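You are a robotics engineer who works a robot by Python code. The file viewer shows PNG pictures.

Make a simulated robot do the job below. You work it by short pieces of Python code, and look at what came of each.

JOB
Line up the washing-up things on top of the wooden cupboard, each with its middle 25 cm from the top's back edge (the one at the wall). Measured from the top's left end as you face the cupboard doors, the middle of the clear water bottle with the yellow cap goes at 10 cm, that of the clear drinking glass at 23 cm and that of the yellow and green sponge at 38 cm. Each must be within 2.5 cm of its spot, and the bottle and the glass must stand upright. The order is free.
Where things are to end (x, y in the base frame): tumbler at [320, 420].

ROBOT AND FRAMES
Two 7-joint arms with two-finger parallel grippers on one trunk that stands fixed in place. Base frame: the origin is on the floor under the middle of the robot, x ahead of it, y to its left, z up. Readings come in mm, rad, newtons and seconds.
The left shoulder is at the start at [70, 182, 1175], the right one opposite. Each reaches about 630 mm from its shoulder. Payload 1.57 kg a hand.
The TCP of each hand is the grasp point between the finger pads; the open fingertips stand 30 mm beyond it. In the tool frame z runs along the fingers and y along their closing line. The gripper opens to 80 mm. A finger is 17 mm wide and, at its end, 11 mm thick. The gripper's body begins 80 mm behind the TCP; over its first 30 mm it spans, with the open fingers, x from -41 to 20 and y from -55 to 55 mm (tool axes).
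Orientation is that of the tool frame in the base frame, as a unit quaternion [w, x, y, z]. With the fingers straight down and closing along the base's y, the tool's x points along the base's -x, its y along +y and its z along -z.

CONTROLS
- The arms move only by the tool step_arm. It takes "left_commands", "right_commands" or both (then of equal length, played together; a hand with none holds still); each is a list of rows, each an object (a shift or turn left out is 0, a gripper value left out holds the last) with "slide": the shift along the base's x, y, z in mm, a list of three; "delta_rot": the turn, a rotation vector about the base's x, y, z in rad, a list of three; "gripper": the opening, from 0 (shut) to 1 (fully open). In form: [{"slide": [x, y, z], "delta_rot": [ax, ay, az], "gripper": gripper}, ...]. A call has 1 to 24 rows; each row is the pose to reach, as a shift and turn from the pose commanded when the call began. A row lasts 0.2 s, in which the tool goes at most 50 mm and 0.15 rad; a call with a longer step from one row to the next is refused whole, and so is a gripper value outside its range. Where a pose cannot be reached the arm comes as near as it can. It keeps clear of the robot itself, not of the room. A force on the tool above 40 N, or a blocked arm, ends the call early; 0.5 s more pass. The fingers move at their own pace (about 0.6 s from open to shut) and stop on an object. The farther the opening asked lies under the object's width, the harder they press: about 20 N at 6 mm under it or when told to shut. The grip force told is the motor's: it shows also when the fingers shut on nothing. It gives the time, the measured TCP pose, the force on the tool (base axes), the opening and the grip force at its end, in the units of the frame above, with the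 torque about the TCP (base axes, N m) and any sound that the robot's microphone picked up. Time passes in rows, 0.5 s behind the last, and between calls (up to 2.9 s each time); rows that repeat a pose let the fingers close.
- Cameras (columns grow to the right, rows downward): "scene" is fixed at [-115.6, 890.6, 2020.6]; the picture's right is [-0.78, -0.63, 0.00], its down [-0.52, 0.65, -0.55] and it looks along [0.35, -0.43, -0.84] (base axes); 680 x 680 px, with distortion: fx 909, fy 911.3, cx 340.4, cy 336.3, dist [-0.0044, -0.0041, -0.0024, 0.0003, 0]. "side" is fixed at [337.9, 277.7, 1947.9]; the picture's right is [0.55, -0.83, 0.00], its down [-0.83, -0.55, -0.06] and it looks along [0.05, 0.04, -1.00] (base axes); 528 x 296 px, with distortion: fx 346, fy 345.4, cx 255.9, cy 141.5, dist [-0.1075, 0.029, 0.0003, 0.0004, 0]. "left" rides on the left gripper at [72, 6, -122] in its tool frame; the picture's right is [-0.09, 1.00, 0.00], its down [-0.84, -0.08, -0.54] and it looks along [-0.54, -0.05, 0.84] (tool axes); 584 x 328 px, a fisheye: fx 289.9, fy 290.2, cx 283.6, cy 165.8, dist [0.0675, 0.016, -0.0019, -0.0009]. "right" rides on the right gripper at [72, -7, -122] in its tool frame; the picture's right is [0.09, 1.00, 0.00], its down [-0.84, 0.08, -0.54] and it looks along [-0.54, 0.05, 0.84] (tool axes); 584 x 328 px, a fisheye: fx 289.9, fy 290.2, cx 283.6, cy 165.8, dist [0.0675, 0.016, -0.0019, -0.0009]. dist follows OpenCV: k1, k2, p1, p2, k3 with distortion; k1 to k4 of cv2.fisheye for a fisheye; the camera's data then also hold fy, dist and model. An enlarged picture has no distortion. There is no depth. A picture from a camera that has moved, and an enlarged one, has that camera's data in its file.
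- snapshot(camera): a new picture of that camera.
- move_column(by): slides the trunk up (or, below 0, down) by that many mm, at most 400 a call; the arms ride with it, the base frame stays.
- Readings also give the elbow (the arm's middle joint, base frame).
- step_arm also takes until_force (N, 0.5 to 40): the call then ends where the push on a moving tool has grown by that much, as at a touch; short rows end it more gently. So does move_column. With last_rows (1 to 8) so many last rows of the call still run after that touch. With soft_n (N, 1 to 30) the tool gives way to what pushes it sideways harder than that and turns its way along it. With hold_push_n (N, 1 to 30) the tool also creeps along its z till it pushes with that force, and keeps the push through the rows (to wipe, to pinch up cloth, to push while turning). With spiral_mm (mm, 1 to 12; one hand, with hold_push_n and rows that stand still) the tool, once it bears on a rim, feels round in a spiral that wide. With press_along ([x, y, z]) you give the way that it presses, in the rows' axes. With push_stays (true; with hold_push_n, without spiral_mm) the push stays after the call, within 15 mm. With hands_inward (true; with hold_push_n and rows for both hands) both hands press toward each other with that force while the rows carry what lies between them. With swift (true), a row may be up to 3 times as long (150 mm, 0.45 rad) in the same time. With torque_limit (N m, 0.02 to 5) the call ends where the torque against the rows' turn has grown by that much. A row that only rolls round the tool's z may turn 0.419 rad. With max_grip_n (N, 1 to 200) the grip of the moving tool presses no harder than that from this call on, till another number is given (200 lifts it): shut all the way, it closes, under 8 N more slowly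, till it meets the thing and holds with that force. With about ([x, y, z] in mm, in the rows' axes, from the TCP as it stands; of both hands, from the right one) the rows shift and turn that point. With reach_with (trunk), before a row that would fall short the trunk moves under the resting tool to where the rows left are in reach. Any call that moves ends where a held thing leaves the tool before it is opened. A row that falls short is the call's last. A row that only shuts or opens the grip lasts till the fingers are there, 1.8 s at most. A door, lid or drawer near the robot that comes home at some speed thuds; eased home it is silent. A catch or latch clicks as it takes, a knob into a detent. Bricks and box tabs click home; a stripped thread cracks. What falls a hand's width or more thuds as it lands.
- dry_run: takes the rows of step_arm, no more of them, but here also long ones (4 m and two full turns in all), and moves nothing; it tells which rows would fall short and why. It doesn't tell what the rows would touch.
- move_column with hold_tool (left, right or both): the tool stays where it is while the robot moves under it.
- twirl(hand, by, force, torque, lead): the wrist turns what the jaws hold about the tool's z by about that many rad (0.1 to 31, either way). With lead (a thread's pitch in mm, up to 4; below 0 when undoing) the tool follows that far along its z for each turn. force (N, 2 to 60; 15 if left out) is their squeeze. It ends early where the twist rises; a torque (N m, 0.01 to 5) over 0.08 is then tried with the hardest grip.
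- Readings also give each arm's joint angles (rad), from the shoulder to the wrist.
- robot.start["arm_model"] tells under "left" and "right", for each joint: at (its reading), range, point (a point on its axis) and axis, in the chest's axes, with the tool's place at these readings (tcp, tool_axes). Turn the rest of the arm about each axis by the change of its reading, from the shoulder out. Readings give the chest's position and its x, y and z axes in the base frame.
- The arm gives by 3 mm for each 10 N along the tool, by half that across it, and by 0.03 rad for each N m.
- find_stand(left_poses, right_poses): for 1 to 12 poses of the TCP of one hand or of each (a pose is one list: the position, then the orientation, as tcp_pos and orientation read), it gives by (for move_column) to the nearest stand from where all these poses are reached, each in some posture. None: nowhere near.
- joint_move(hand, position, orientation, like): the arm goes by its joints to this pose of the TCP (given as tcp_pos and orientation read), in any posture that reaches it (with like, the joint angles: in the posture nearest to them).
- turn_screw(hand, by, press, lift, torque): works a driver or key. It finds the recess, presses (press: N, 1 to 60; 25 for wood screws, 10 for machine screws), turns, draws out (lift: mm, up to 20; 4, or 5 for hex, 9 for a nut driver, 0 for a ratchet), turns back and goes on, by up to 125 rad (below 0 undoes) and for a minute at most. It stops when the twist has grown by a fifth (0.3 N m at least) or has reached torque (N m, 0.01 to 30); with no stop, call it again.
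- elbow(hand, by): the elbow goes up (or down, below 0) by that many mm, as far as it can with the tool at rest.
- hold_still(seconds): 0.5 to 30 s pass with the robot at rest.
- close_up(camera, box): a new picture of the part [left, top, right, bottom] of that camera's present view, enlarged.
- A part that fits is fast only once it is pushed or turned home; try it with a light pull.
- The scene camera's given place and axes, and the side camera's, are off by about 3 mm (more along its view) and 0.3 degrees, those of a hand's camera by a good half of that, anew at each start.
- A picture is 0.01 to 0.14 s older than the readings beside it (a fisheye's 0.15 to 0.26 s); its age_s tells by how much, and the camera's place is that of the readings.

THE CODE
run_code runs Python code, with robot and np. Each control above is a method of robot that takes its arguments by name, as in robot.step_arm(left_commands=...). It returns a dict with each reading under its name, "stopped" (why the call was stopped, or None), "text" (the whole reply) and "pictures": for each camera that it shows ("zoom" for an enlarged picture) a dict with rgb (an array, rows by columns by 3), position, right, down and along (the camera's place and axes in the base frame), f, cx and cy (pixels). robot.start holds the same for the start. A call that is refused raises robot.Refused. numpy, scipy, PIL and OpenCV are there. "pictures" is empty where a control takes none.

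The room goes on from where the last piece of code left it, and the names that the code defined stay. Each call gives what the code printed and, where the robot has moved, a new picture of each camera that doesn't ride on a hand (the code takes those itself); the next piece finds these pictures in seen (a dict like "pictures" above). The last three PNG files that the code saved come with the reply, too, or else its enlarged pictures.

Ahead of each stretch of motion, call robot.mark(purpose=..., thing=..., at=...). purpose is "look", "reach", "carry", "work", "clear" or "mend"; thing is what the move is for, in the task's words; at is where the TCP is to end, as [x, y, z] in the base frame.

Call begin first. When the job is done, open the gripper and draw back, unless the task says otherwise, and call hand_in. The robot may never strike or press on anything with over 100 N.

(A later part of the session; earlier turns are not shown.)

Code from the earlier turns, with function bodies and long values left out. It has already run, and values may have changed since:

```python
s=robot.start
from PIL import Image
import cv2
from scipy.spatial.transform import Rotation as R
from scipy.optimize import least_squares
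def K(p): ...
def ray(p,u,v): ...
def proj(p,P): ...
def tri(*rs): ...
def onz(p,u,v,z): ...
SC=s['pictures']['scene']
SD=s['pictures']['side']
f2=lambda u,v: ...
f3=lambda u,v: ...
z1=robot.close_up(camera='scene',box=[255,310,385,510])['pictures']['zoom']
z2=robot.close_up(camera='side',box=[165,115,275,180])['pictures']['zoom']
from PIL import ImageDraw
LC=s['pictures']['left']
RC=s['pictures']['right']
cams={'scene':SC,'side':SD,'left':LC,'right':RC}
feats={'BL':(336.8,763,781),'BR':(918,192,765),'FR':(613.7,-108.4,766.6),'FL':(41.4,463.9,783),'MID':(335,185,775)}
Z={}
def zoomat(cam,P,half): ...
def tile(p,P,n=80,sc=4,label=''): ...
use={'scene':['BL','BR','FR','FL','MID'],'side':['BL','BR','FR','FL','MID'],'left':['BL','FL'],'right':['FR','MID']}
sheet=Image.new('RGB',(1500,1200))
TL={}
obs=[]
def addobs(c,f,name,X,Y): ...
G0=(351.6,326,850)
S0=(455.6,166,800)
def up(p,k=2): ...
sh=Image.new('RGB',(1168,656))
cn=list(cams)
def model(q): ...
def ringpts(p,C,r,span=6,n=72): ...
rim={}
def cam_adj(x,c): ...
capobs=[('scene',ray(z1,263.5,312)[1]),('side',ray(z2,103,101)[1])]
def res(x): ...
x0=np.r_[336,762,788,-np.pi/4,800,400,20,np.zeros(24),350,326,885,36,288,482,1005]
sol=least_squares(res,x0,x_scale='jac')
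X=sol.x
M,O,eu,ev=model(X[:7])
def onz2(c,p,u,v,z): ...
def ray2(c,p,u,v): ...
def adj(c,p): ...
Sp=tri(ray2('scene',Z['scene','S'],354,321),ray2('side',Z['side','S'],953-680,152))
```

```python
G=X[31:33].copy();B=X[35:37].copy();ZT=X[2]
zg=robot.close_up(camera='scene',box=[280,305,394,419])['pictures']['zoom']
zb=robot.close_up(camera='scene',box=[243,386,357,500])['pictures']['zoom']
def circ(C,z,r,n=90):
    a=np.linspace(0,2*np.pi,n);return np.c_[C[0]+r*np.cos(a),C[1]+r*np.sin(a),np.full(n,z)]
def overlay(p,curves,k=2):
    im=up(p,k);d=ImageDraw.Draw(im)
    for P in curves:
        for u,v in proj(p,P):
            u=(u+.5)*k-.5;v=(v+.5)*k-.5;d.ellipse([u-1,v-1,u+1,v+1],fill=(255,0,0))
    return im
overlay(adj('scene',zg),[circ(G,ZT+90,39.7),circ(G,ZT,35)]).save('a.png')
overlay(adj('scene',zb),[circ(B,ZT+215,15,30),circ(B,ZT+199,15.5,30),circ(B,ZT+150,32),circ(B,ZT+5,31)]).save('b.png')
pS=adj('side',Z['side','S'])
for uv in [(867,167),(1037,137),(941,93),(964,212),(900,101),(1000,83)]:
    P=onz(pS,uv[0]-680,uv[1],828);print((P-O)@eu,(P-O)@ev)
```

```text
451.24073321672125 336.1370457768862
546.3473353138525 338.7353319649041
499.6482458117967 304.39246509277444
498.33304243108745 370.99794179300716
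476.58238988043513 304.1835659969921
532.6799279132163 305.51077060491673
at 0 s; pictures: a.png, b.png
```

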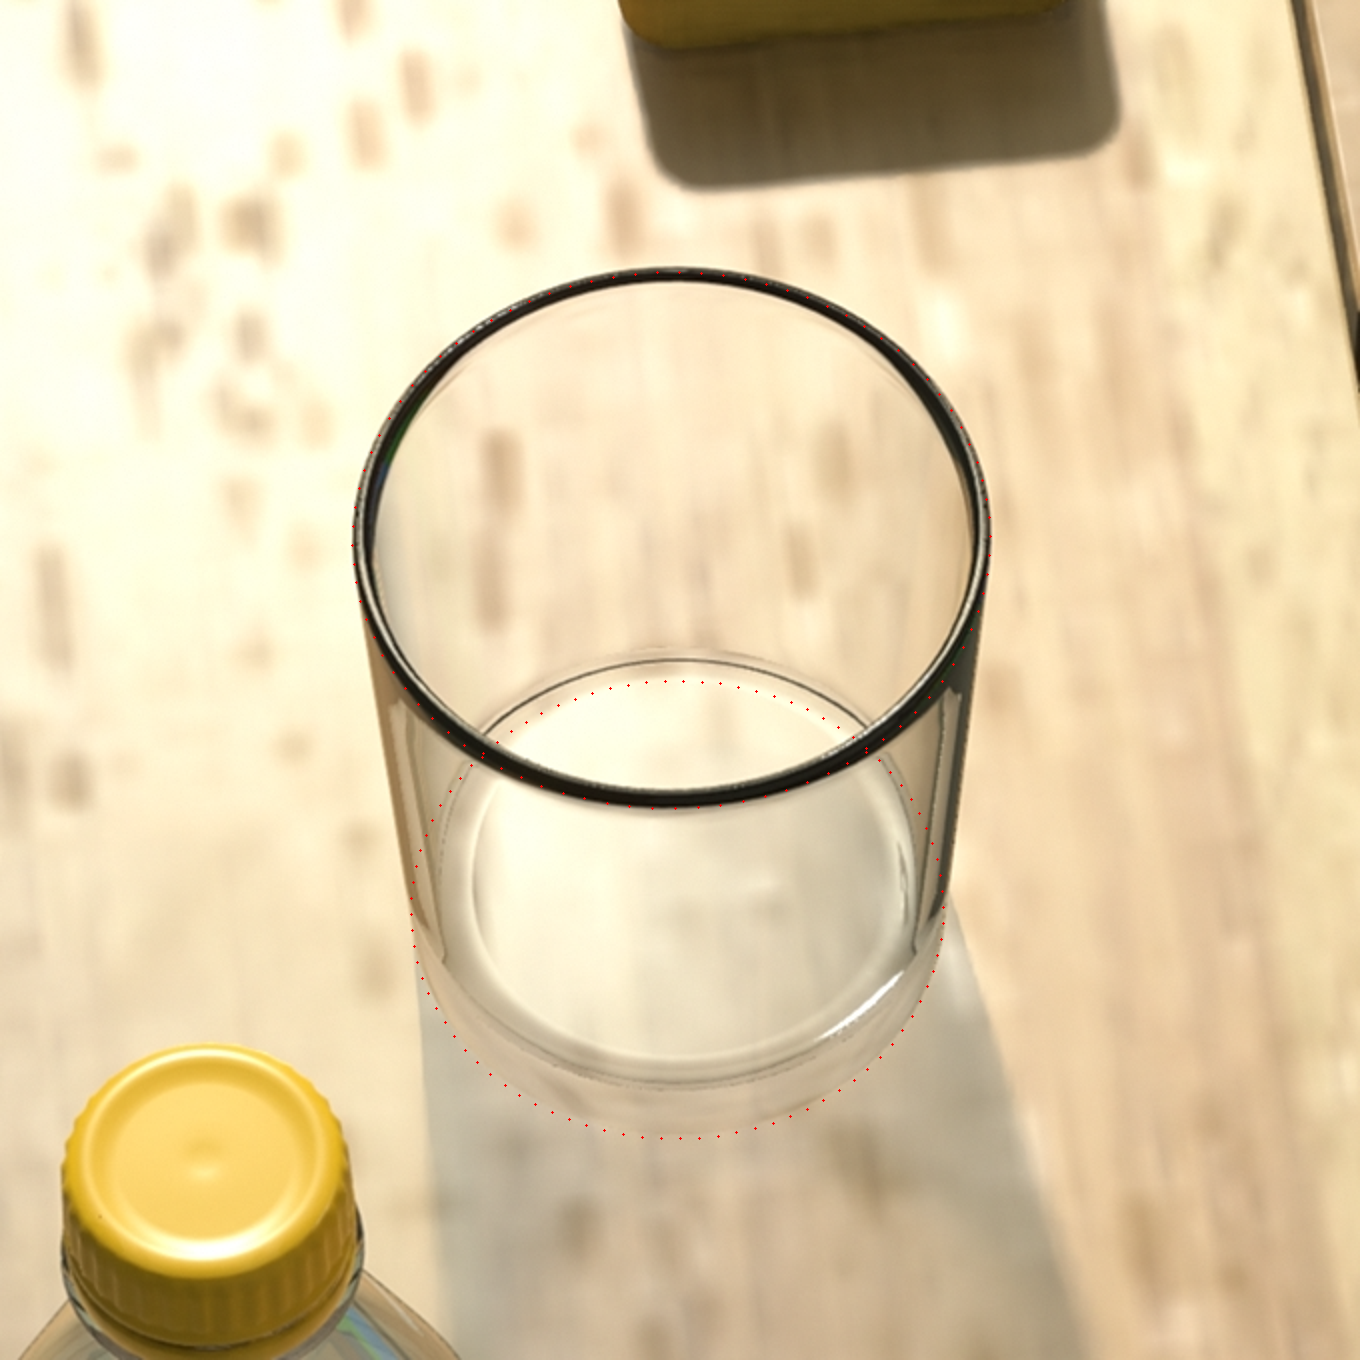

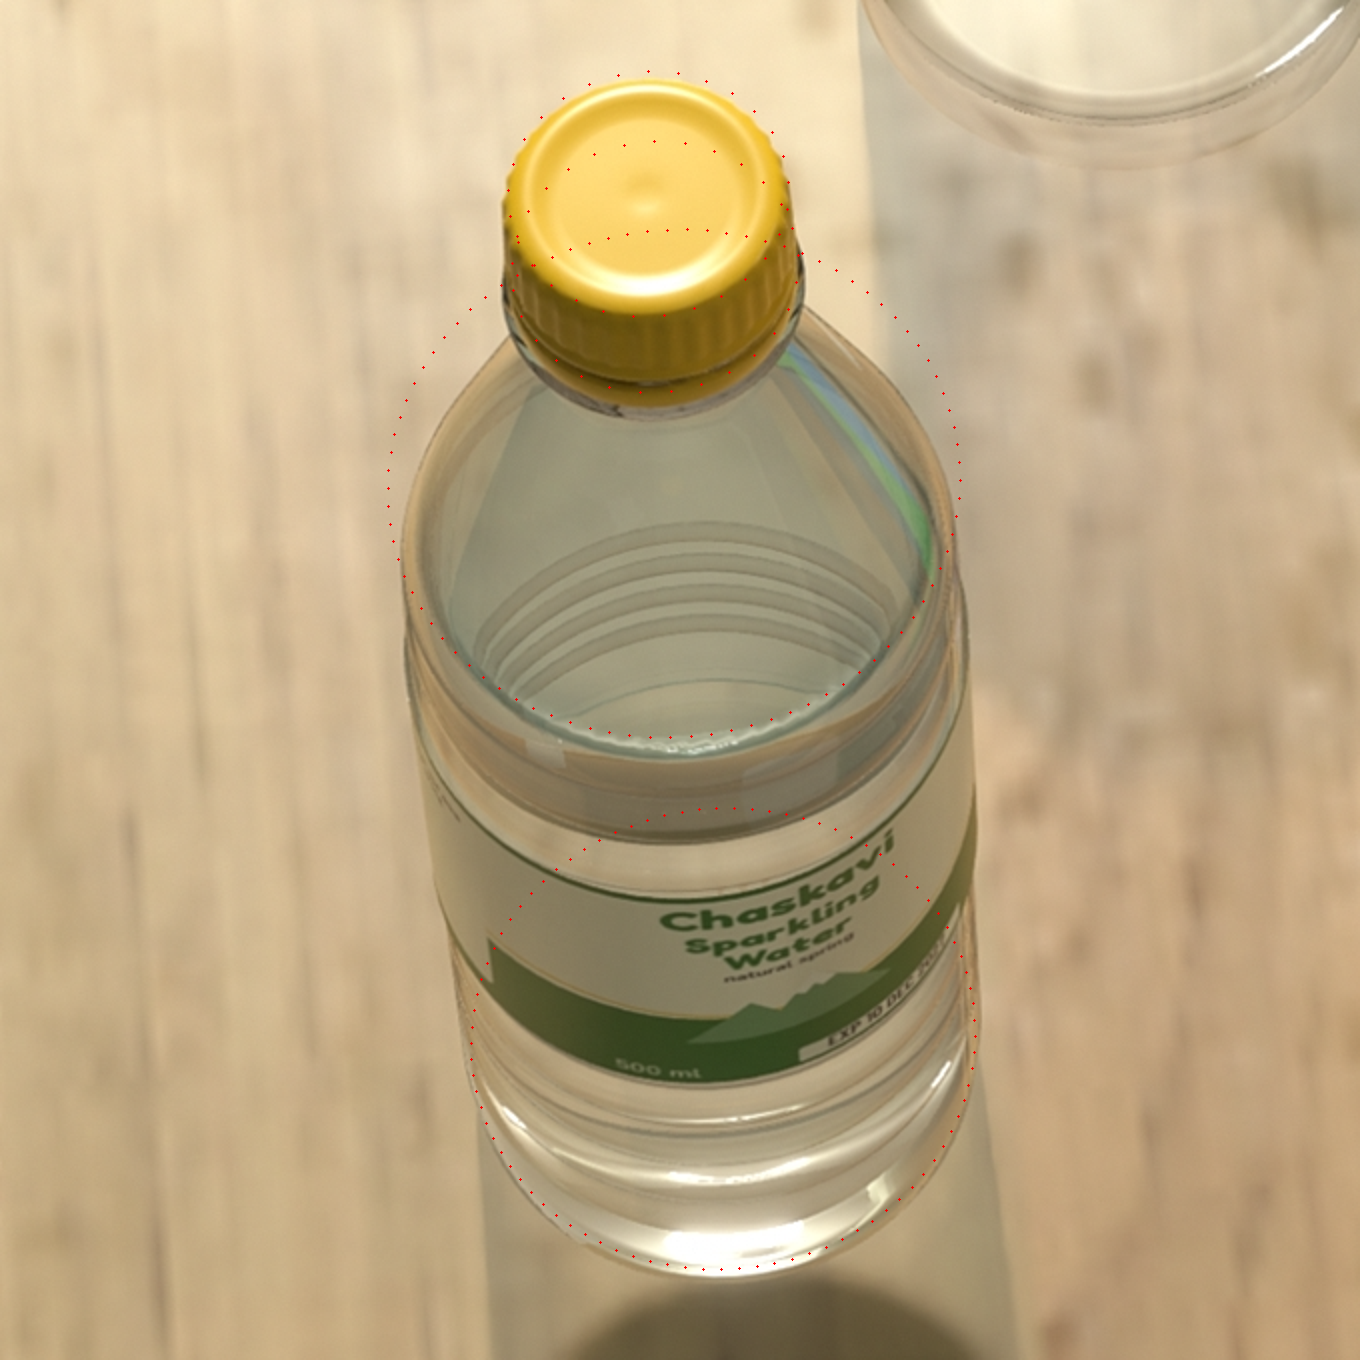

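```python
from scipy.spatial.transform import Slerp
R0=R.from_quat([0,1,0,0])
def ori(yaw=0,tilt=(0,0,0)): return R.from_rotvec(tilt)*R.from_euler('z',yaw,degrees=True)*R0
def wq(r): q=r.as_quat();return [float(q[3]),*map(float,q[:3])]
def rq(q): return R.from_quat([*q[1:],q[0]])
cur={'p':np.array(s['left_tcp_pos'],float),'r':rq(s['left_orientation']),'g':1.0}
def plan(pts,r=None,g=None,n=None,step=32,blend=40,rspan=(0,1),gspan=(0,1),frm=None):
    c=frm or cur
    P=[c['p']]+[np.array(p,float) for p in pts];dense=[P[0]]
    for i in range(1,len(P)-1):
        a,b=P[i-1]-P[i],P[i+1]-P[i];la,lb=np.linalg.norm(a),np.linalg.norm(b)
        A=P[i]+a/la*min(blend,la*(.5 if i>1 else .7));Bq=P[i]+b/lb*min(blend,lb*(.5 if i<len(P)-2 else .7))
        dense+=[(1-t)**2*A+2*t*(1-t)*P[i]+t*t*Bq for t in np.linspace(0,1,20)]
    dense=np.array(dense+[P[-1]]);L=np.r_[0,np.cumsum(np.linalg.norm(np.diff(dense,axis=0),axis=1))]
    r=c['r'] if r is None else r
    rv=(r*c['r'].inv()).as_rotvec()
    n=n or int(min(24,max(3,np.ceil(1.5*L[-1]/step),np.ceil(1.5*np.linalg.norm(rv)/(rspan[1]-rspan[0])/.14))))
    rows=[]
    for t in np.arange(1,n+1)/n:
        e=t*t*(3-2*t)
        p=np.array([np.interp(e*L[-1],L,dense[:,k]) for k in range(3)])
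        fr=np.clip((e-rspan[0])/(rspan[1]-rspan[0]),0,1)
        row={'slide':(p-c['p']).tolist(),'delta_rot':(rv*fr).tolist()}
        if g is not None: row['gripper']=float(c['g']+(g-c['g'])*np.clip((e-gspan[0])/(gspan[1]-gspan[0]),0,1))
        rows.append(row)
    return rows,{'p':P[-1],'r':r,'g':c['g'] if g is None else g}
def show(o):
    print({k:o[k] for k in ['stopped','time','left_tcp_pos','left_orientation','left_wrist_force','left_ft_torque','left_opening','left_gripper_force','left_elbow','left_joint angles','chest position'] if k in o})
    print([l for l in o['text'].split('\n') if not l.startswith(('left_','right_','chest','trunk','time'))])
def go(pl,**kw):
    global last
    rows,end=pl
    last=o=robot.step_arm(left_commands=rows,**kw);show(o)
    cur.update(end)
    if o['stopped']: cur['p']=np.array(o['left_tcp_pos'],float)
    return o
def grip(g,**kw):
    global last
    last=o=robot.step_arm(left_commands=[{'gripper':g}],**kw);cur['g']=g;show(o);return o
TB,TG,TS=[(O+u*eu+250*ev)[:2] for u in (100,230,380)]
SP=Sp[0][:2]
yg=-20;nd=R.from_euler('z',yg,degrees=True).apply([0,-1,0]) # from glass centre to pinched wall
rg=ori(yg,np.cross([0,0,-1],-nd)*0.052);print(rg.as_matrix())
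poses=[([*B,1017],ori(0)),([*TB,1037],ori(0)),([*TB,1017],ori(0)),([*TB,1065],ori(0)),([*(G+38*nd[:2]),950],rg),([*(G+38*nd[:2]),880],rg),([*(TG+38*nd[:2]),880],rg),([*(TG+38*nd[:2]),945],rg),([*SP,900],ori(-46)),([*SP,832],ori(-46)),([*TS,832],ori(-45)),([*TS,950],ori(-45))]
print(robot.find_stand(left_poses=[[*map(float,p),*wq(r)] for p,r in poses])['text'])
rows=[{'slide':(np.array(p)-cur['p']).tolist(),'delta_rot':(r*cur['r'].inv()).as_rotvec().tolist()} for p,r in poses]
print(robot.dry_run(left_commands=rows)['text'])
```

```text
[[-0.94   0.342  0.018]
 [ 0.342  0.938  0.049]
 [ 0.     0.052 -0.999]]
by: None
every row is in reach
at 0 s; pictures: scene, side
```

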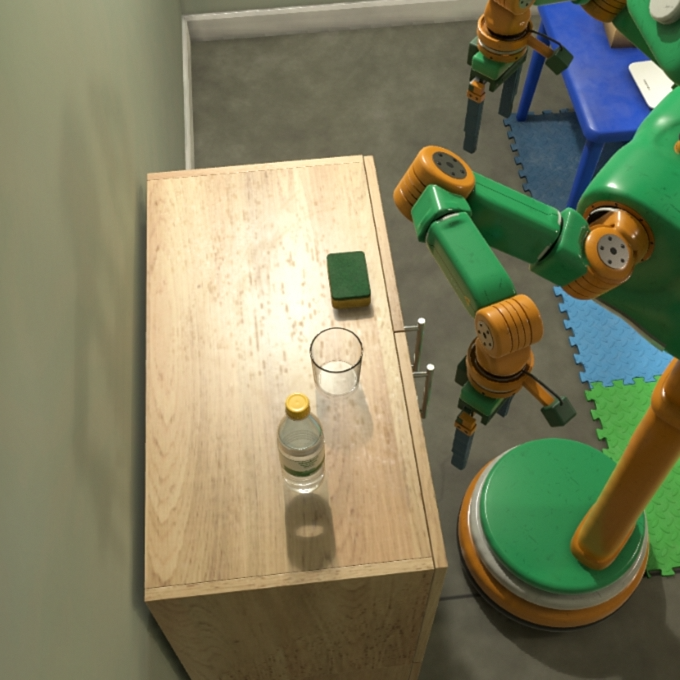

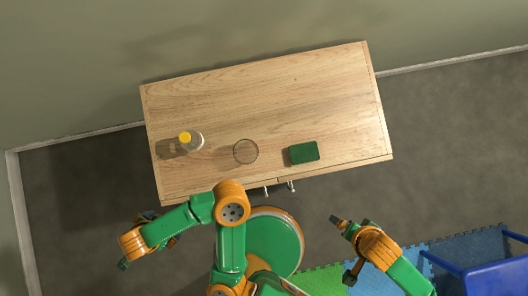

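```python
for p,r in poses:
    w=np.array(p)-210*r.as_matrix()[:,2]
    print(np.round(p),robot.find_stand(left_poses=[[*map(float,p),*wq(r)]])['text'],np.linalg.norm(w-[70,182,1175]).round())
am=s['arm_model']['left'];pt=np.array(am['point'])
print(np.linalg.norm(pt[3]-pt[1]),np.linalg.norm(pt[5]-pt[3]))
def fk(q):
    pts=np.vstack([pt,am['tcp']]).astype(float);ax=np.array(am['axis'],float);Rt=R.identity()
    for i in range(7):
        r=R.from_rotvec(ax[i]/np.linalg.norm(ax[i])*(q[i]-am['at'][i]))
        pts[i+1:]=pts[i]+r.apply(pts[i+1:]-pts[i]);ax[i:]=r.apply(ax[i:]);Rt=r*Rt
    return pts,Rt*R.from_matrix(np.array(am['tool_axes']).T)
for e in (0.035,0.2,0.4,0.6,0.8):
    q=list(am['at']);q[3]=e;P=fk(q)[0];print(e,np.linalg.norm(P[5]-P[1]))
```

```text
[ 288.  482. 1017.] by: 0.0 375.0
[ 231.  514. 1037.] by: 100.0 376.0
[ 231.  514. 1017.] by: 0.0 373.0
[ 231.  514. 1065.] by: 100.0 383.0
[337. 292. 950.] by: 0.0 282.0
[337. 292. 880.] by: 0.0 295.0
[310. 387. 880.] by: 0.0 318.0
[310. 387. 945.] by: 0.0 307.0
[452. 170. 900.] by: -100.0 388.0
[452. 170. 832.] by: -100.0 405.0
[430. 317. 832.] by: -100.0 406.0
[430. 317. 950.] by: 0.0 384.0
219.5094530994053 202.93930127010887
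0.035 420.78603668788935
0.2 422.44032646247615
0.4 420.59930309504387
0.6 414.5623877224974
0.8 404.3901936815025
at 0 s; pictures: scene, side
```

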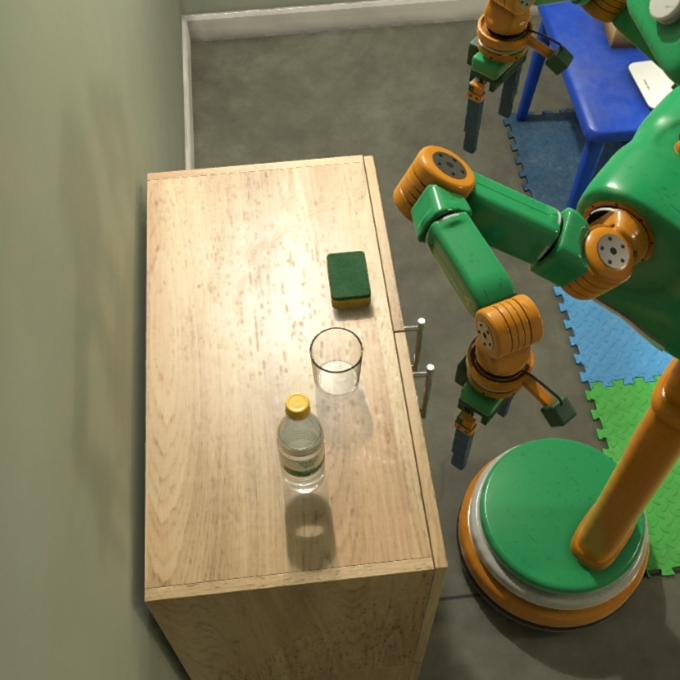

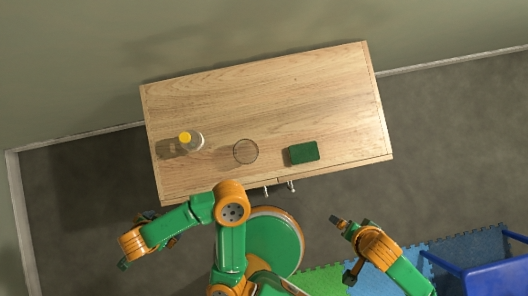

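```python
robot.mark(purpose='reach',thing='clear water bottle with the yellow cap',at=[float(B[0]),float(B[1]),1016.])
o=go(plan([[B[0]-40,B[1]-14,1064],[*B,1052]],r=ori(0),g=0.75,step=38))
h=robot.snapshot(camera='left')['pictures']['left']
overlay(h,[circ(B,1011,15,30),circ(B,996,15.5,30),circ(B,ZT+5,31,40),circ(G,ZT+90,38.5,40)]).save('a.png')
```

```text
{'stopped': None, 'time': 3.1, 'left_tcp_pos': [287.6, 481.7, 1052.8], 'left_orientation': [-0.001, -0.001, 1.0, 0.0], 'left_wrist_force': [-0.2, 0.5, -0.6], 'left_ft_torque': [0.0, -0.01, -0.03], 'left_opening': 60.9, 'left_gripper_force': 0.0, 'left_elbow': [258.6, 281.1, 1226.9], 'left_joint angles': [1.822, 0.37, 1.403, 1.147, 1.388, 1.73, 1.592], 'chest position': [3.5, 1.7, 1175.0]}
["left joints allow a turn about the tool's z of: [4.712, -1.396]"]
at 3 s; pictures: scene, side, a.png
```

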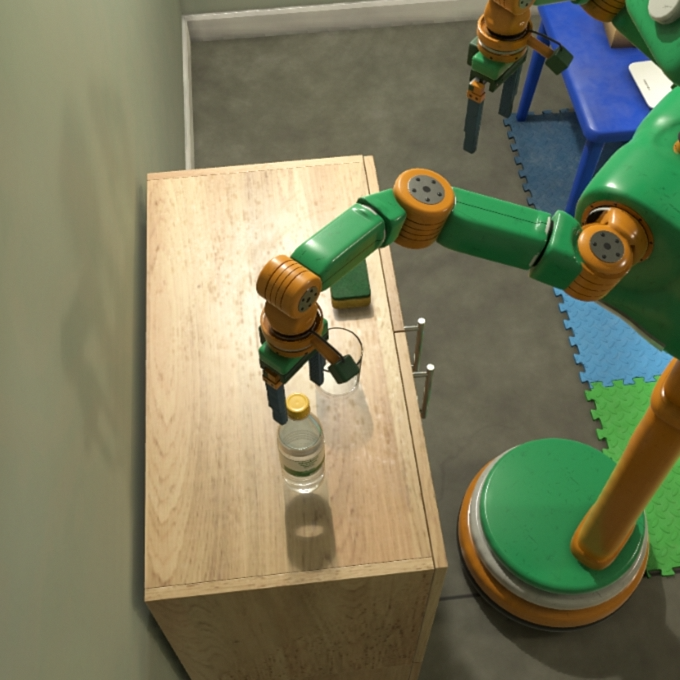

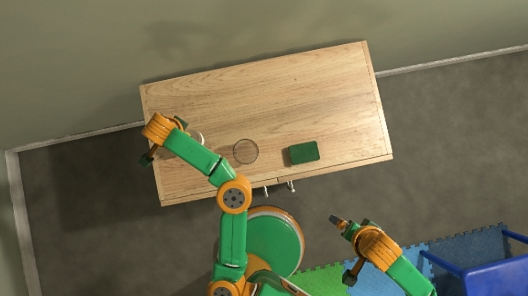

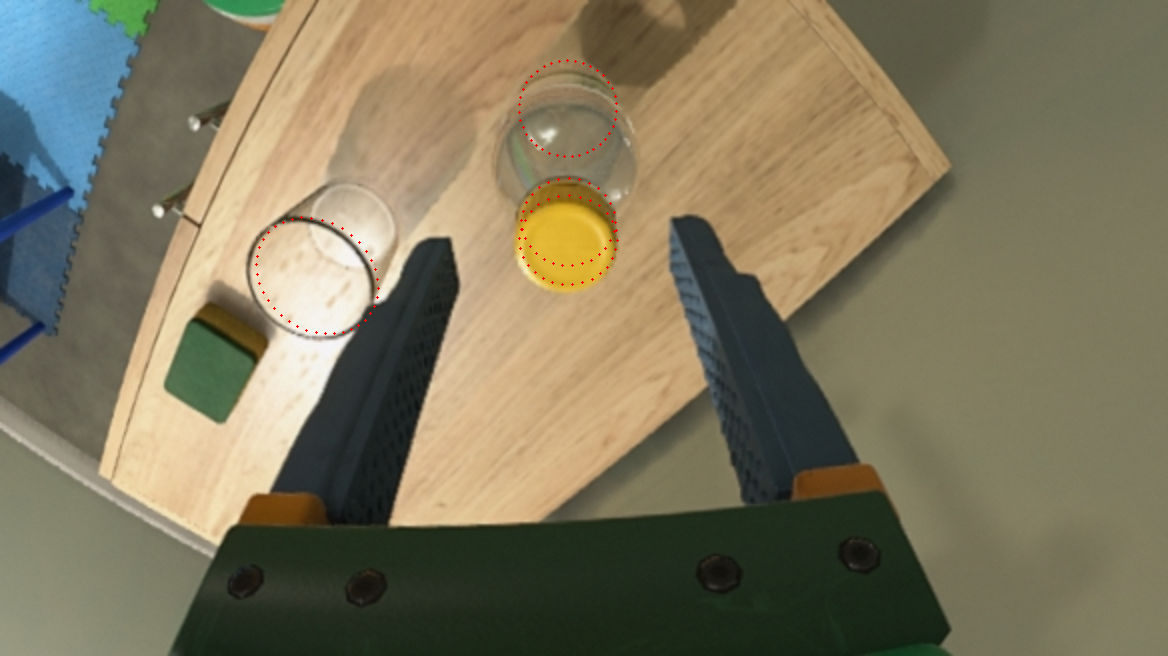

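```python
h1=h
hsv=cv2.cvtColor(h['rgb'],cv2.COLOR_RGB2HSV)
C=onz(h,156,138.5,887);pts=ringpts(h,C,39,5);pts=pts[~((pts[:,0]>175)&(pts[:,1]>148))]
rim['left']=[ray(h,*x)[1] for x in pts]
capobs.append(('left',ray(h,*f2(565,245))[1]))
obs.append(('left','BL',ray(h,*f2(951,169))[1]))
sol=least_squares(res,X,x_scale='jac',loss='soft_l1');X=sol.x
print(X[:7],sol.cost);print(X[7:31].reshape(4,6));print('glass',X[31:35],'cap',X[35:38])
M,O,eu,ev=model(X[:7]);G=X[31:33].copy();B=X[35:37].copy();ZT=X[2]
TB,TG,TS=[(O+u*eu+250*ev)[:2] for u in (100,230,380)];print(TB,TG,TS)
hz=robot.close_up(camera='left',box=[170,40,400,170])['pictures']['zoom']
tp=np.array(last['left_tcp_pos'])
overlay(adj('left',hz),[circ(B,X[37]-1,15,30),circ(B,X[37]-15,15.5,30),np.array([tp+[a,b,-30] for a in(-8.5,0,8.5) for b in (-30.4,30.4)])]).save('a.png')
```

```text
[286.959 619.664 918.048  -0.79  642.882 320.624  15.973] 1204.3473508211614
[[  35.22  -164.348 -117.134   -0.001   -0.01    -0.009]
 [ -51.951  -47.068 -104.397    0.001    0.002   -0.005]
 [ 149.686    0.939    0.369   -0.178    0.001    0.293]
 [ -36.136    1.959   36.653    0.002    0.001   -0.   ]]
glass [295.822 269.905 990.136  31.24 ] cap [ 246.836  392.63  1087.062]
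[179.856 372.624] [271.393 280.315] [377.013 173.805]
at 3 s; pictures: a.png
```

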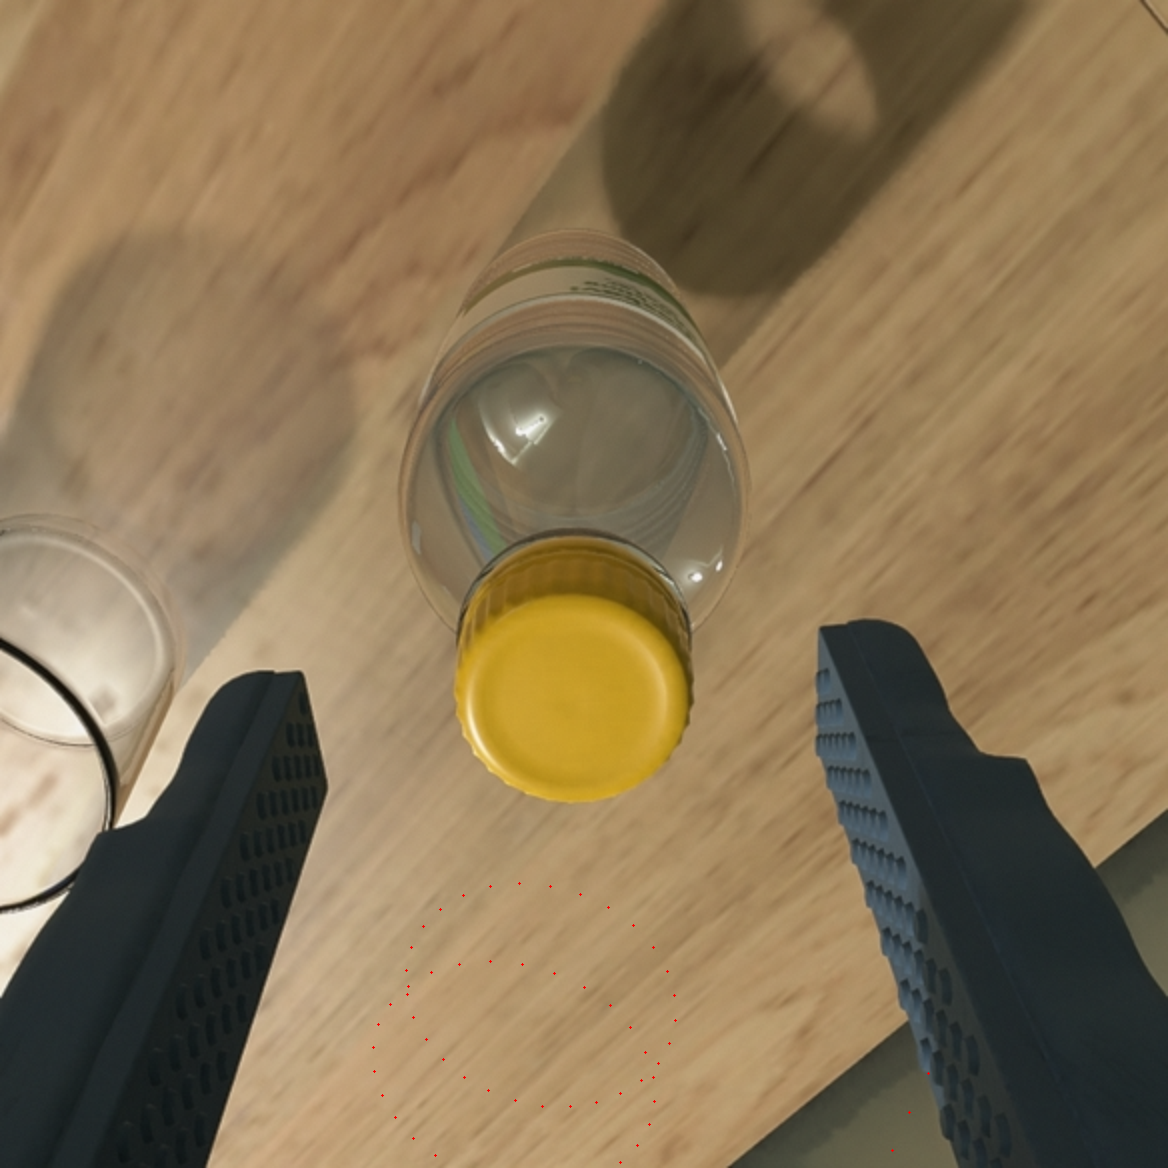

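```python
obs.pop();capobs.pop();rim['left2']=rim.pop('left')
capobs.append(('left2',ray(hz,*f2(573,699))[1]));obs.append(('left2','BL',ray(h,*f2(951,169))[1]))
extra={'left2':(h1['position'],R.identity())}
def cam_adj(x,c):
    if c in extra:
        q=x[19:25];o,Ry=extra[c];return o+Ry.apply(q[:3]),R.from_rotvec(Ry.apply(q[3:]))
    i=cn.index(c);q=x[7+6*i:13+6*i];return cams[c]['position']+q[:3],R.from_rotvec(q[3:])
sol=least_squares(res,x0,x_scale='jac');X=sol.x
print(X[:7],sol.cost);print(X[7:31].reshape(4,6));print('glass',X[31:35],'cap',X[35:38])
M,O,eu,ev=model(X[:7]);G=X[31:33].copy();B=X[35:37].copy();ZT=X[2]
TB,TG,TS=[(O+u*eu+250*ev)[:2] for u in (100,230,380)];print(TB,TG,TS)
overlay(adj('left2',hz),[circ(B,X[37]-1,15,30),circ(B,X[37]-15,15.5,30),np.array([tp+[a,b,-30] for a in(-8.5,0,8.5) for b in (-30.4,30.4)])]).save('a.png')
```

```text
[338.433 762.218 796.967  -0.786 797.328 398.879  19.693] 19.986171901383777
[[ 0.904  1.868  2.551 -0.    -0.007 -0.007]
 [-1.476 -0.715 -2.341  0.003  0.    -0.002]
 [ 1.134  0.915 -3.862  0.001  0.001  0.003]
 [-0.928 -1.33   3.787 -0.001 -0.001 -0.002]]
glass [350.435 327.723 887.533  38.549] cap [ 288.903  482.703 1012.954]
[232.1   514.845] [323.925 422.822] [429.876 316.642]
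at 3 s; pictures: a.png
```

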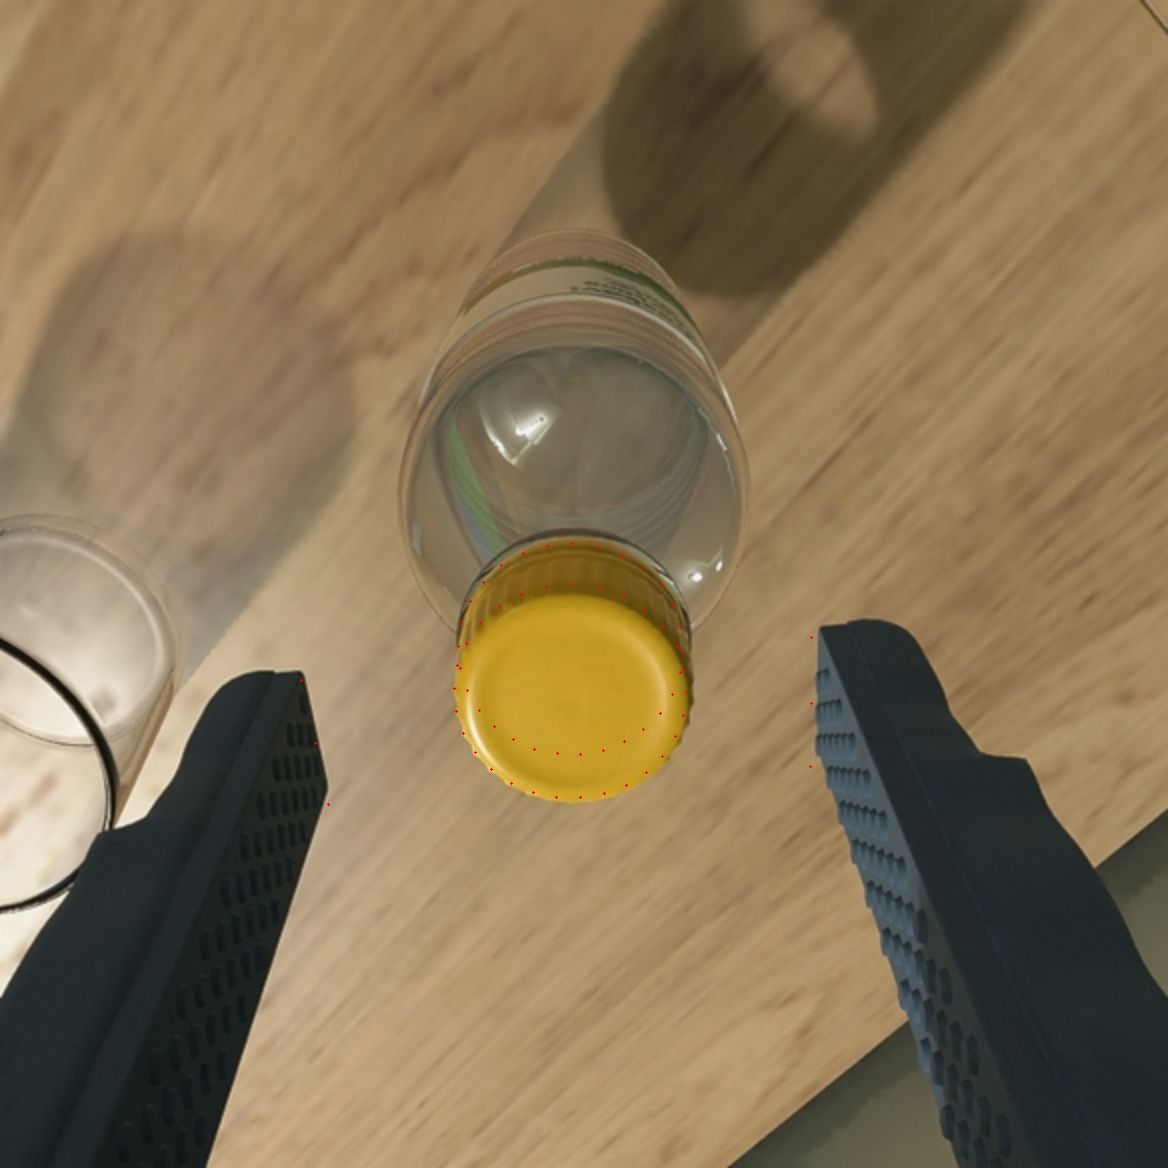

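```python
gb=np.array([289.8,483.0,1015.5])
o=go(plan([gb],n=4))
o=grip(0.0)
h=robot.snapshot(camera='left')['pictures']['left'];up(h).save('a.png')
up(robot.close_up(camera='scene',box=[230,370,370,510])['pictures']['zoom'],1).save('b.png')
```

```text
{'stopped': None, 'time': 4.5, 'left_tcp_pos': [288.2, 481.6, 1014.7], 'left_orientation': [-0.001, -0.001, 1.0, 0.0], 'left_wrist_force': [0.3, -0.3, 0.9], 'left_ft_torque': [-0.01, 0.02, -0.02], 'left_opening': 60.9, 'left_gripper_force': 0.2, 'left_elbow': [262.5, 278.2, 1209.4], 'left_joint angles': [1.73, 0.354, 1.485, 1.21, 1.443, 1.648, 1.567], 'chest position': [3.5, 1.6, 1175.0]}
["left joints allow a turn about the tool's z of: [4.712, -1.396]"]
{'stopped': None, 'time': 5.6, 'left_tcp_pos': [288.0, 482.8, 1014.4], 'left_orientation': [0.0, 0.0, 1.0, 0.001], 'left_wrist_force': [-0.7, 0.0, 0.1], 'left_ft_torque': [0.01, 0.05, 0.05], 'left_opening': 30.5, 'left_gripper_force': 19.6, 'left_elbow': [267.6, 278.5, 1209.2], 'left_joint angles': [1.728, 0.349, 1.485, 1.22, 1.445, 1.646, 1.562], 'chest position': [3.6, 2.1, 1175.0]}
["left joints allow a turn about the tool's z of: [4.712, -1.396]"]
at 6 s; pictures: scene, side, a.png, b.png
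```

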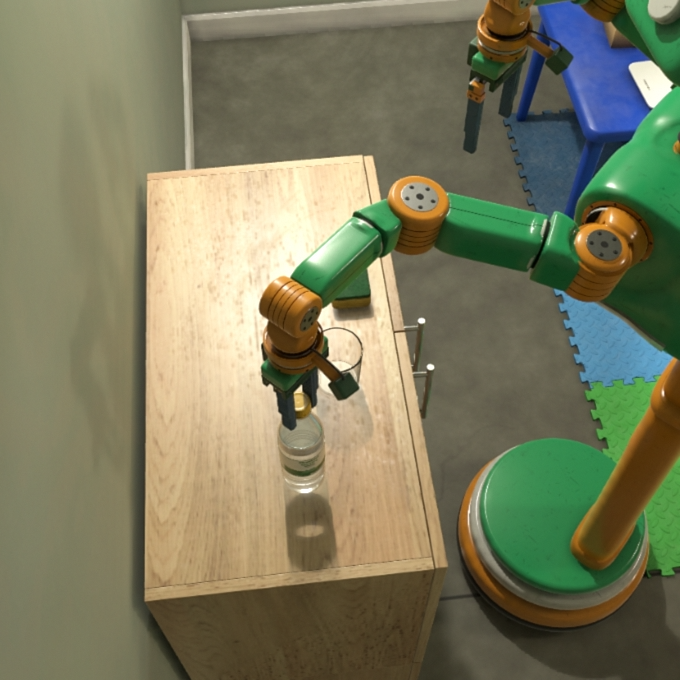

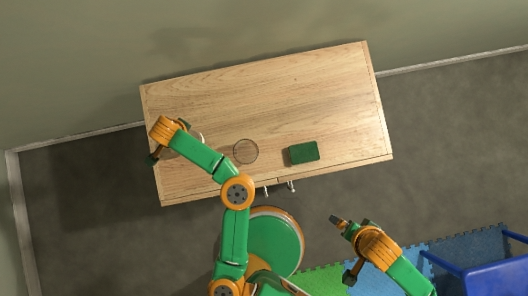

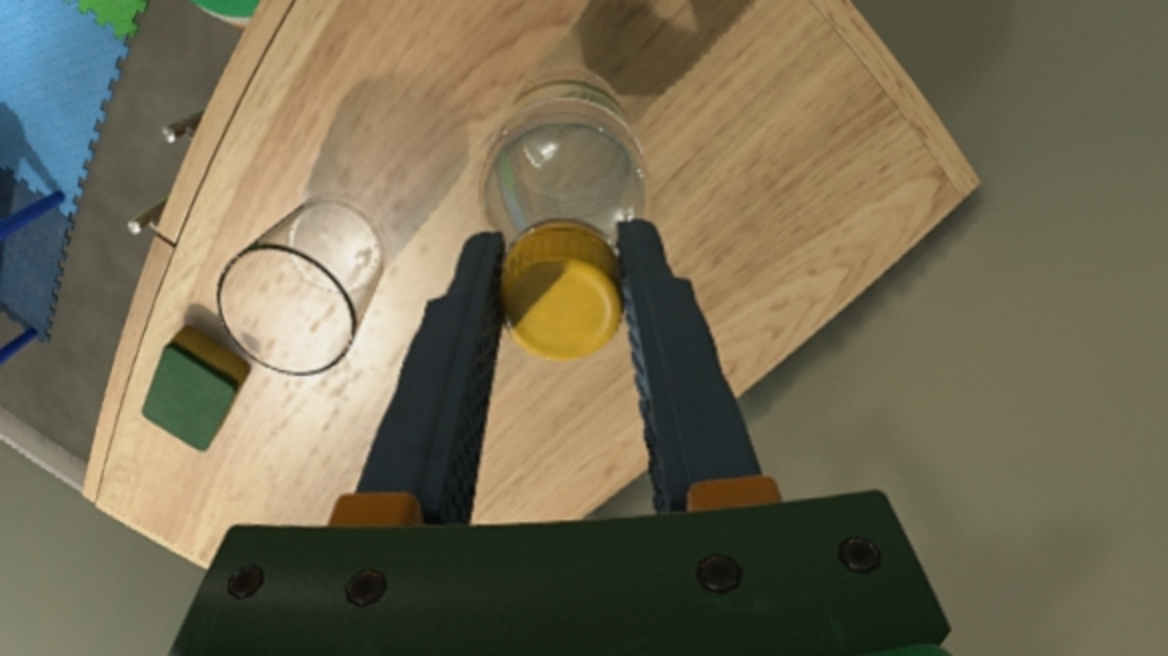

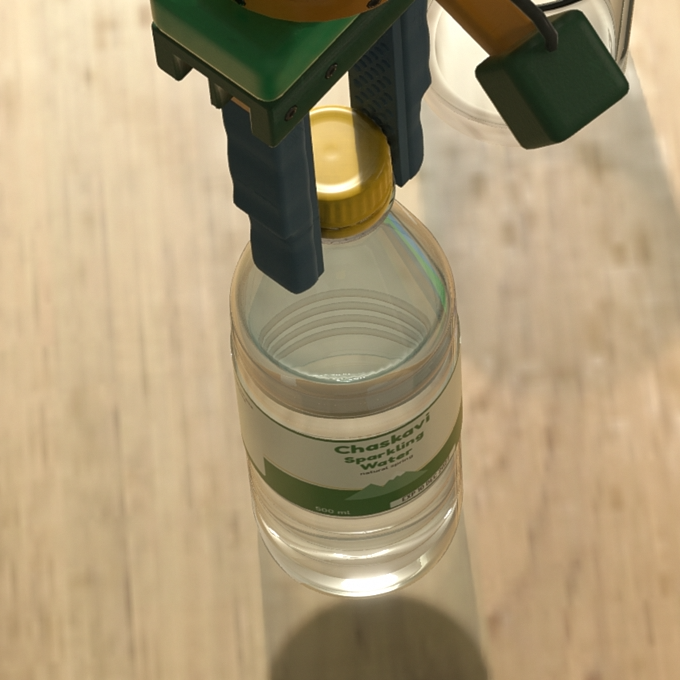

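```python
d=np.r_[TB-[1,.7]-B,0];pb=gb+d
robot.mark(purpose='carry',thing='clear water bottle with the yellow cap',at=pb.tolist())
o=go(plan([gb+[0,0,26],pb+[0,0,26],pb+[0,0,8]],n=10,blend=22))
h=robot.snapshot(camera='left')['pictures']['left'];up(h).save('a.png')
zb=robot.close_up(camera='scene',box=[240,410,400,570])['pictures']['zoom']
overlay(adj('scene',zb),[circ(TB,ZT+5+6,31,40)],1).save('b.png')
```

```text
{'stopped': None, 'time': 8.1, 'left_tcp_pos': [231.6, 513.6, 1023.6], 'left_orientation': [0.0, 0.0, 1.0, 0.0], 'left_wrist_force': [-0.4, -0.1, -4.3], 'left_ft_torque': [-0.03, 0.03, -0.02], 'left_opening': 30.5, 'left_gripper_force': 20.3, 'left_elbow': [243.5, 309.4, 1213.7], 'left_joint angles': [1.785, 0.513, 1.445, 1.236, 1.403, 1.646, 1.375], 'chest position': [4.3, 2.8, 1174.3]}
["left joints allow a turn about the tool's z of: [4.538, -1.571]"]
at 8 s; pictures: scene, side, a.png, b.png
```

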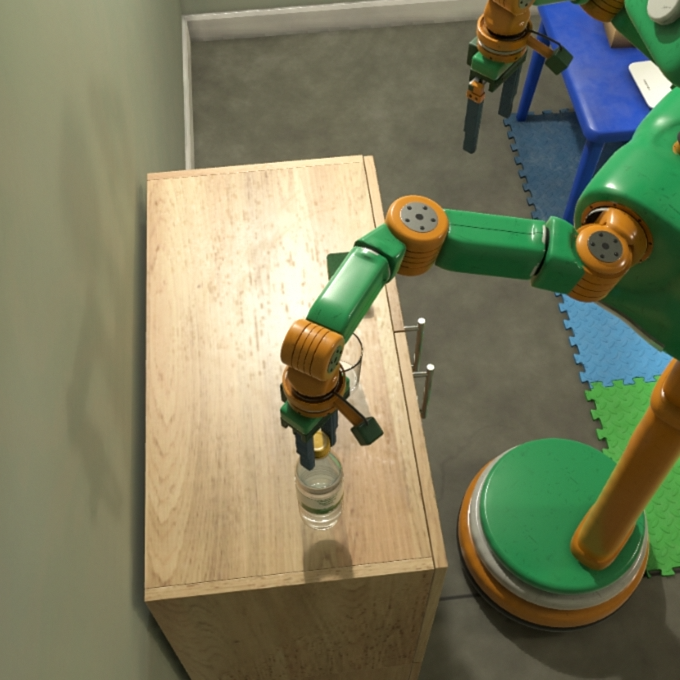

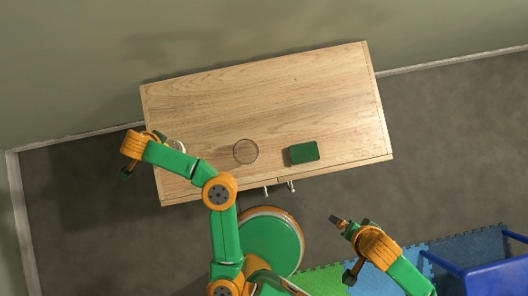

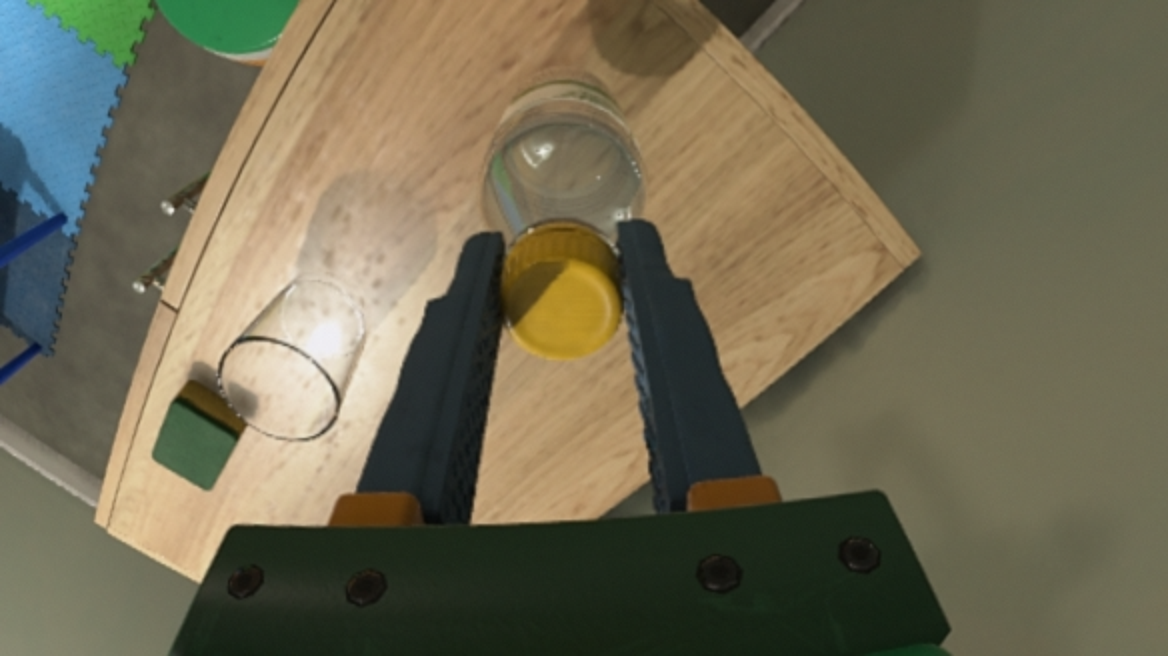

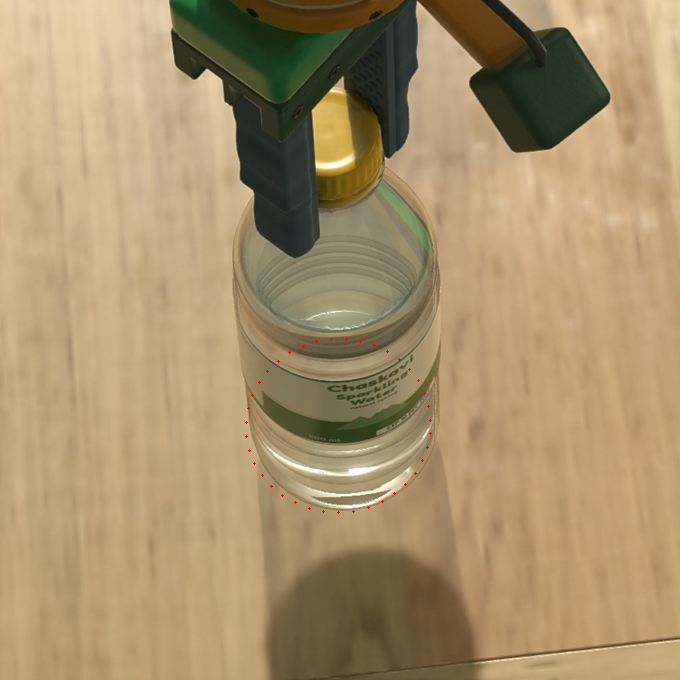

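```python
def lower(dz,f,stepmm=2.5):
    n=int(np.ceil(dz/stepmm))
    rows=[{'slide':[0,0,-dz*(i+1)/n]} for i in range(n)]
    return go((rows,{'p':cur['p']-[0,0,dz]}),until_force=f)
o=lower(11,3.5)
```

```text
{'stopped': "stopped in row 5 (left hand): the force on the tool changed by as much as was asked; the commanded pose now lies on the row's line, as far along as the tool got", 'time': 9.8, 'left_tcp_pos': [231.0, 514.1, 1016.0], 'left_orientation': [0.001, 0.0, 1.0, 0.0], 'left_wrist_force': [0.0, -0.2, -3.6], 'left_ft_torque': [0.02, 0.02, -0.01], 'left_opening': 30.5, 'left_gripper_force': 19.2, 'left_elbow': [245.2, 309.9, 1210.2], 'left_joint angles': [1.765, 0.515, 1.47, 1.243, 1.417, 1.627, 1.372], 'chest position': [4.4, 3.0, 1174.2]}
["left joints allow a turn about the tool's z of: [5.236, -1.571]", "stopped in row 5 (left hand): the force on the tool changed by as much as was asked; the commanded pose now lies on the row's line, as far along as the tool got"]
at 10 s; pictures: scene, side
```

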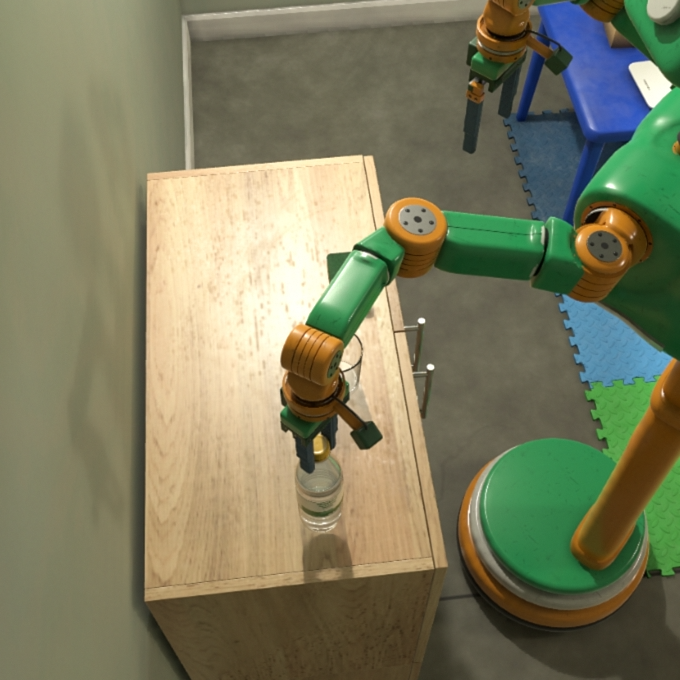

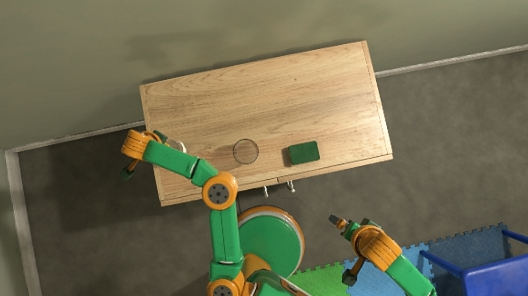

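```python
p0=cur['p'].copy()
robot.mark(purpose='clear',thing='clear water bottle with the yellow cap',at=(p0+[0,0,42]).tolist())
rows=[{'slide':[0,0,-1.5],'gripper':0.3},{'slide':[0,0,-1.5],'gripper':0.7},{'slide':[0,0,-1.5],'gripper':0.7}]
o=go((rows,{'p':p0-[0,0,1.5],'g':0.7}))
assert o['left_opening']>45
o=go(plan([p0+[0,0,42]],n=3))
wall=G+38.0*nd[:2]
gg=np.r_[wall,879.0];zt=rg.as_matrix()[:,2]
robot.mark(purpose='reach',thing='clear drinking glass',at=gg.tolist())
o=go(plan([p0+[48,-95,50],gg-zt*100,gg-zt*55],r=rg,g=0.42,step=40,blend=60,rspan=(.1,.9),gspan=(.3,.9)))
h=robot.snapshot(camera='left')['pictures']['left']
hz=robot.close_up(camera='left',box=[200,30,480,188])['pictures']['zoom']
extra['left3']=(hz['position'],rq(o['left_orientation'])*R0.inv())
overlay(adj('left3',hz),[circ(G,X[33],X[34],60),circ(G,ZT,35,40)]).save('a.png')
zb=robot.close_up(camera='scene',box=[240,410,400,570])['pictures']['zoom']
overlay(adj('scene',zb),[circ(TB,ZT+5,31,40),circ(TB,1012,15,20)],1).save('b.png')
```

```text
{'stopped': None, 'time': 10.7, 'left_tcp_pos': [230.6, 513.8, 1012.9], 'left_orientation': [0.0, 0.0, 1.0, 0.0], 'left_wrist_force': [0.5, -0.2, -0.3], 'left_ft_torque': [0.01, -0.01, 0.01], 'left_opening': 55.6, 'left_gripper_force': 0.0, 'left_elbow': [247.0, 309.0, 1210.7], 'left_joint angles': [1.759, 0.517, 1.477, 1.239, 1.419, 1.623, 1.377], 'chest position': [4.0, 2.8, 1174.9]}
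["left joints allow a turn about the tool's z of: [5.236, -1.571]"]
{'stopped': None, 'time': 11.8, 'left_tcp_pos': [230.9, 513.1, 1056.7], 'left_orientation': [0.0, 0.0, 1.0, 0.0], 'left_wrist_force': [0.1, 0.1, -0.6], 'left_ft_torque': [-0.01, 0.01, 0.01], 'left_opening': 55.6, 'left_gripper_force': 0.1, 'left_elbow': [237.7, 309.8, 1233.2], 'left_joint angles': [1.871, 0.527, 1.358, 1.162, 1.356, 1.723, 1.41], 'chest position': [3.8, 2.5, 1174.9]}
["left joints allow a turn about the tool's z of: [5.236, -1.571]"]
{'stopped': None, 'time': 14.5, 'left_tcp_pos': [329.2, 299.9, 978.5], 'left_orientation': [0.006, 0.159, 0.987, 0.026], 'left_wrist_force': [-0.1, 0.2, 0.1], 'left_ft_torque': [0.02, -0.01, -0.02], 'left_opening': 35.8, 'left_gripper_force': 0.1, 'left_elbow': [266.0, 112.3, 1107.3], 'left_joint angles': [1.183, -0.414, 1.051, 1.944, 1.81, 1.965, 1.44], 'chest position': [3.5, -0.0, 1175.8]}
["left hand out of reach, approached as far as the arm can: row 9 (row 9: the arm would meet the robot's body; short by 4.0 mm and 0.0 rad)", "left joints allow a turn about the tool's z of: [4.189, -1.571]"]
at 15 s; pictures: scene, side, a.png, b.png
```

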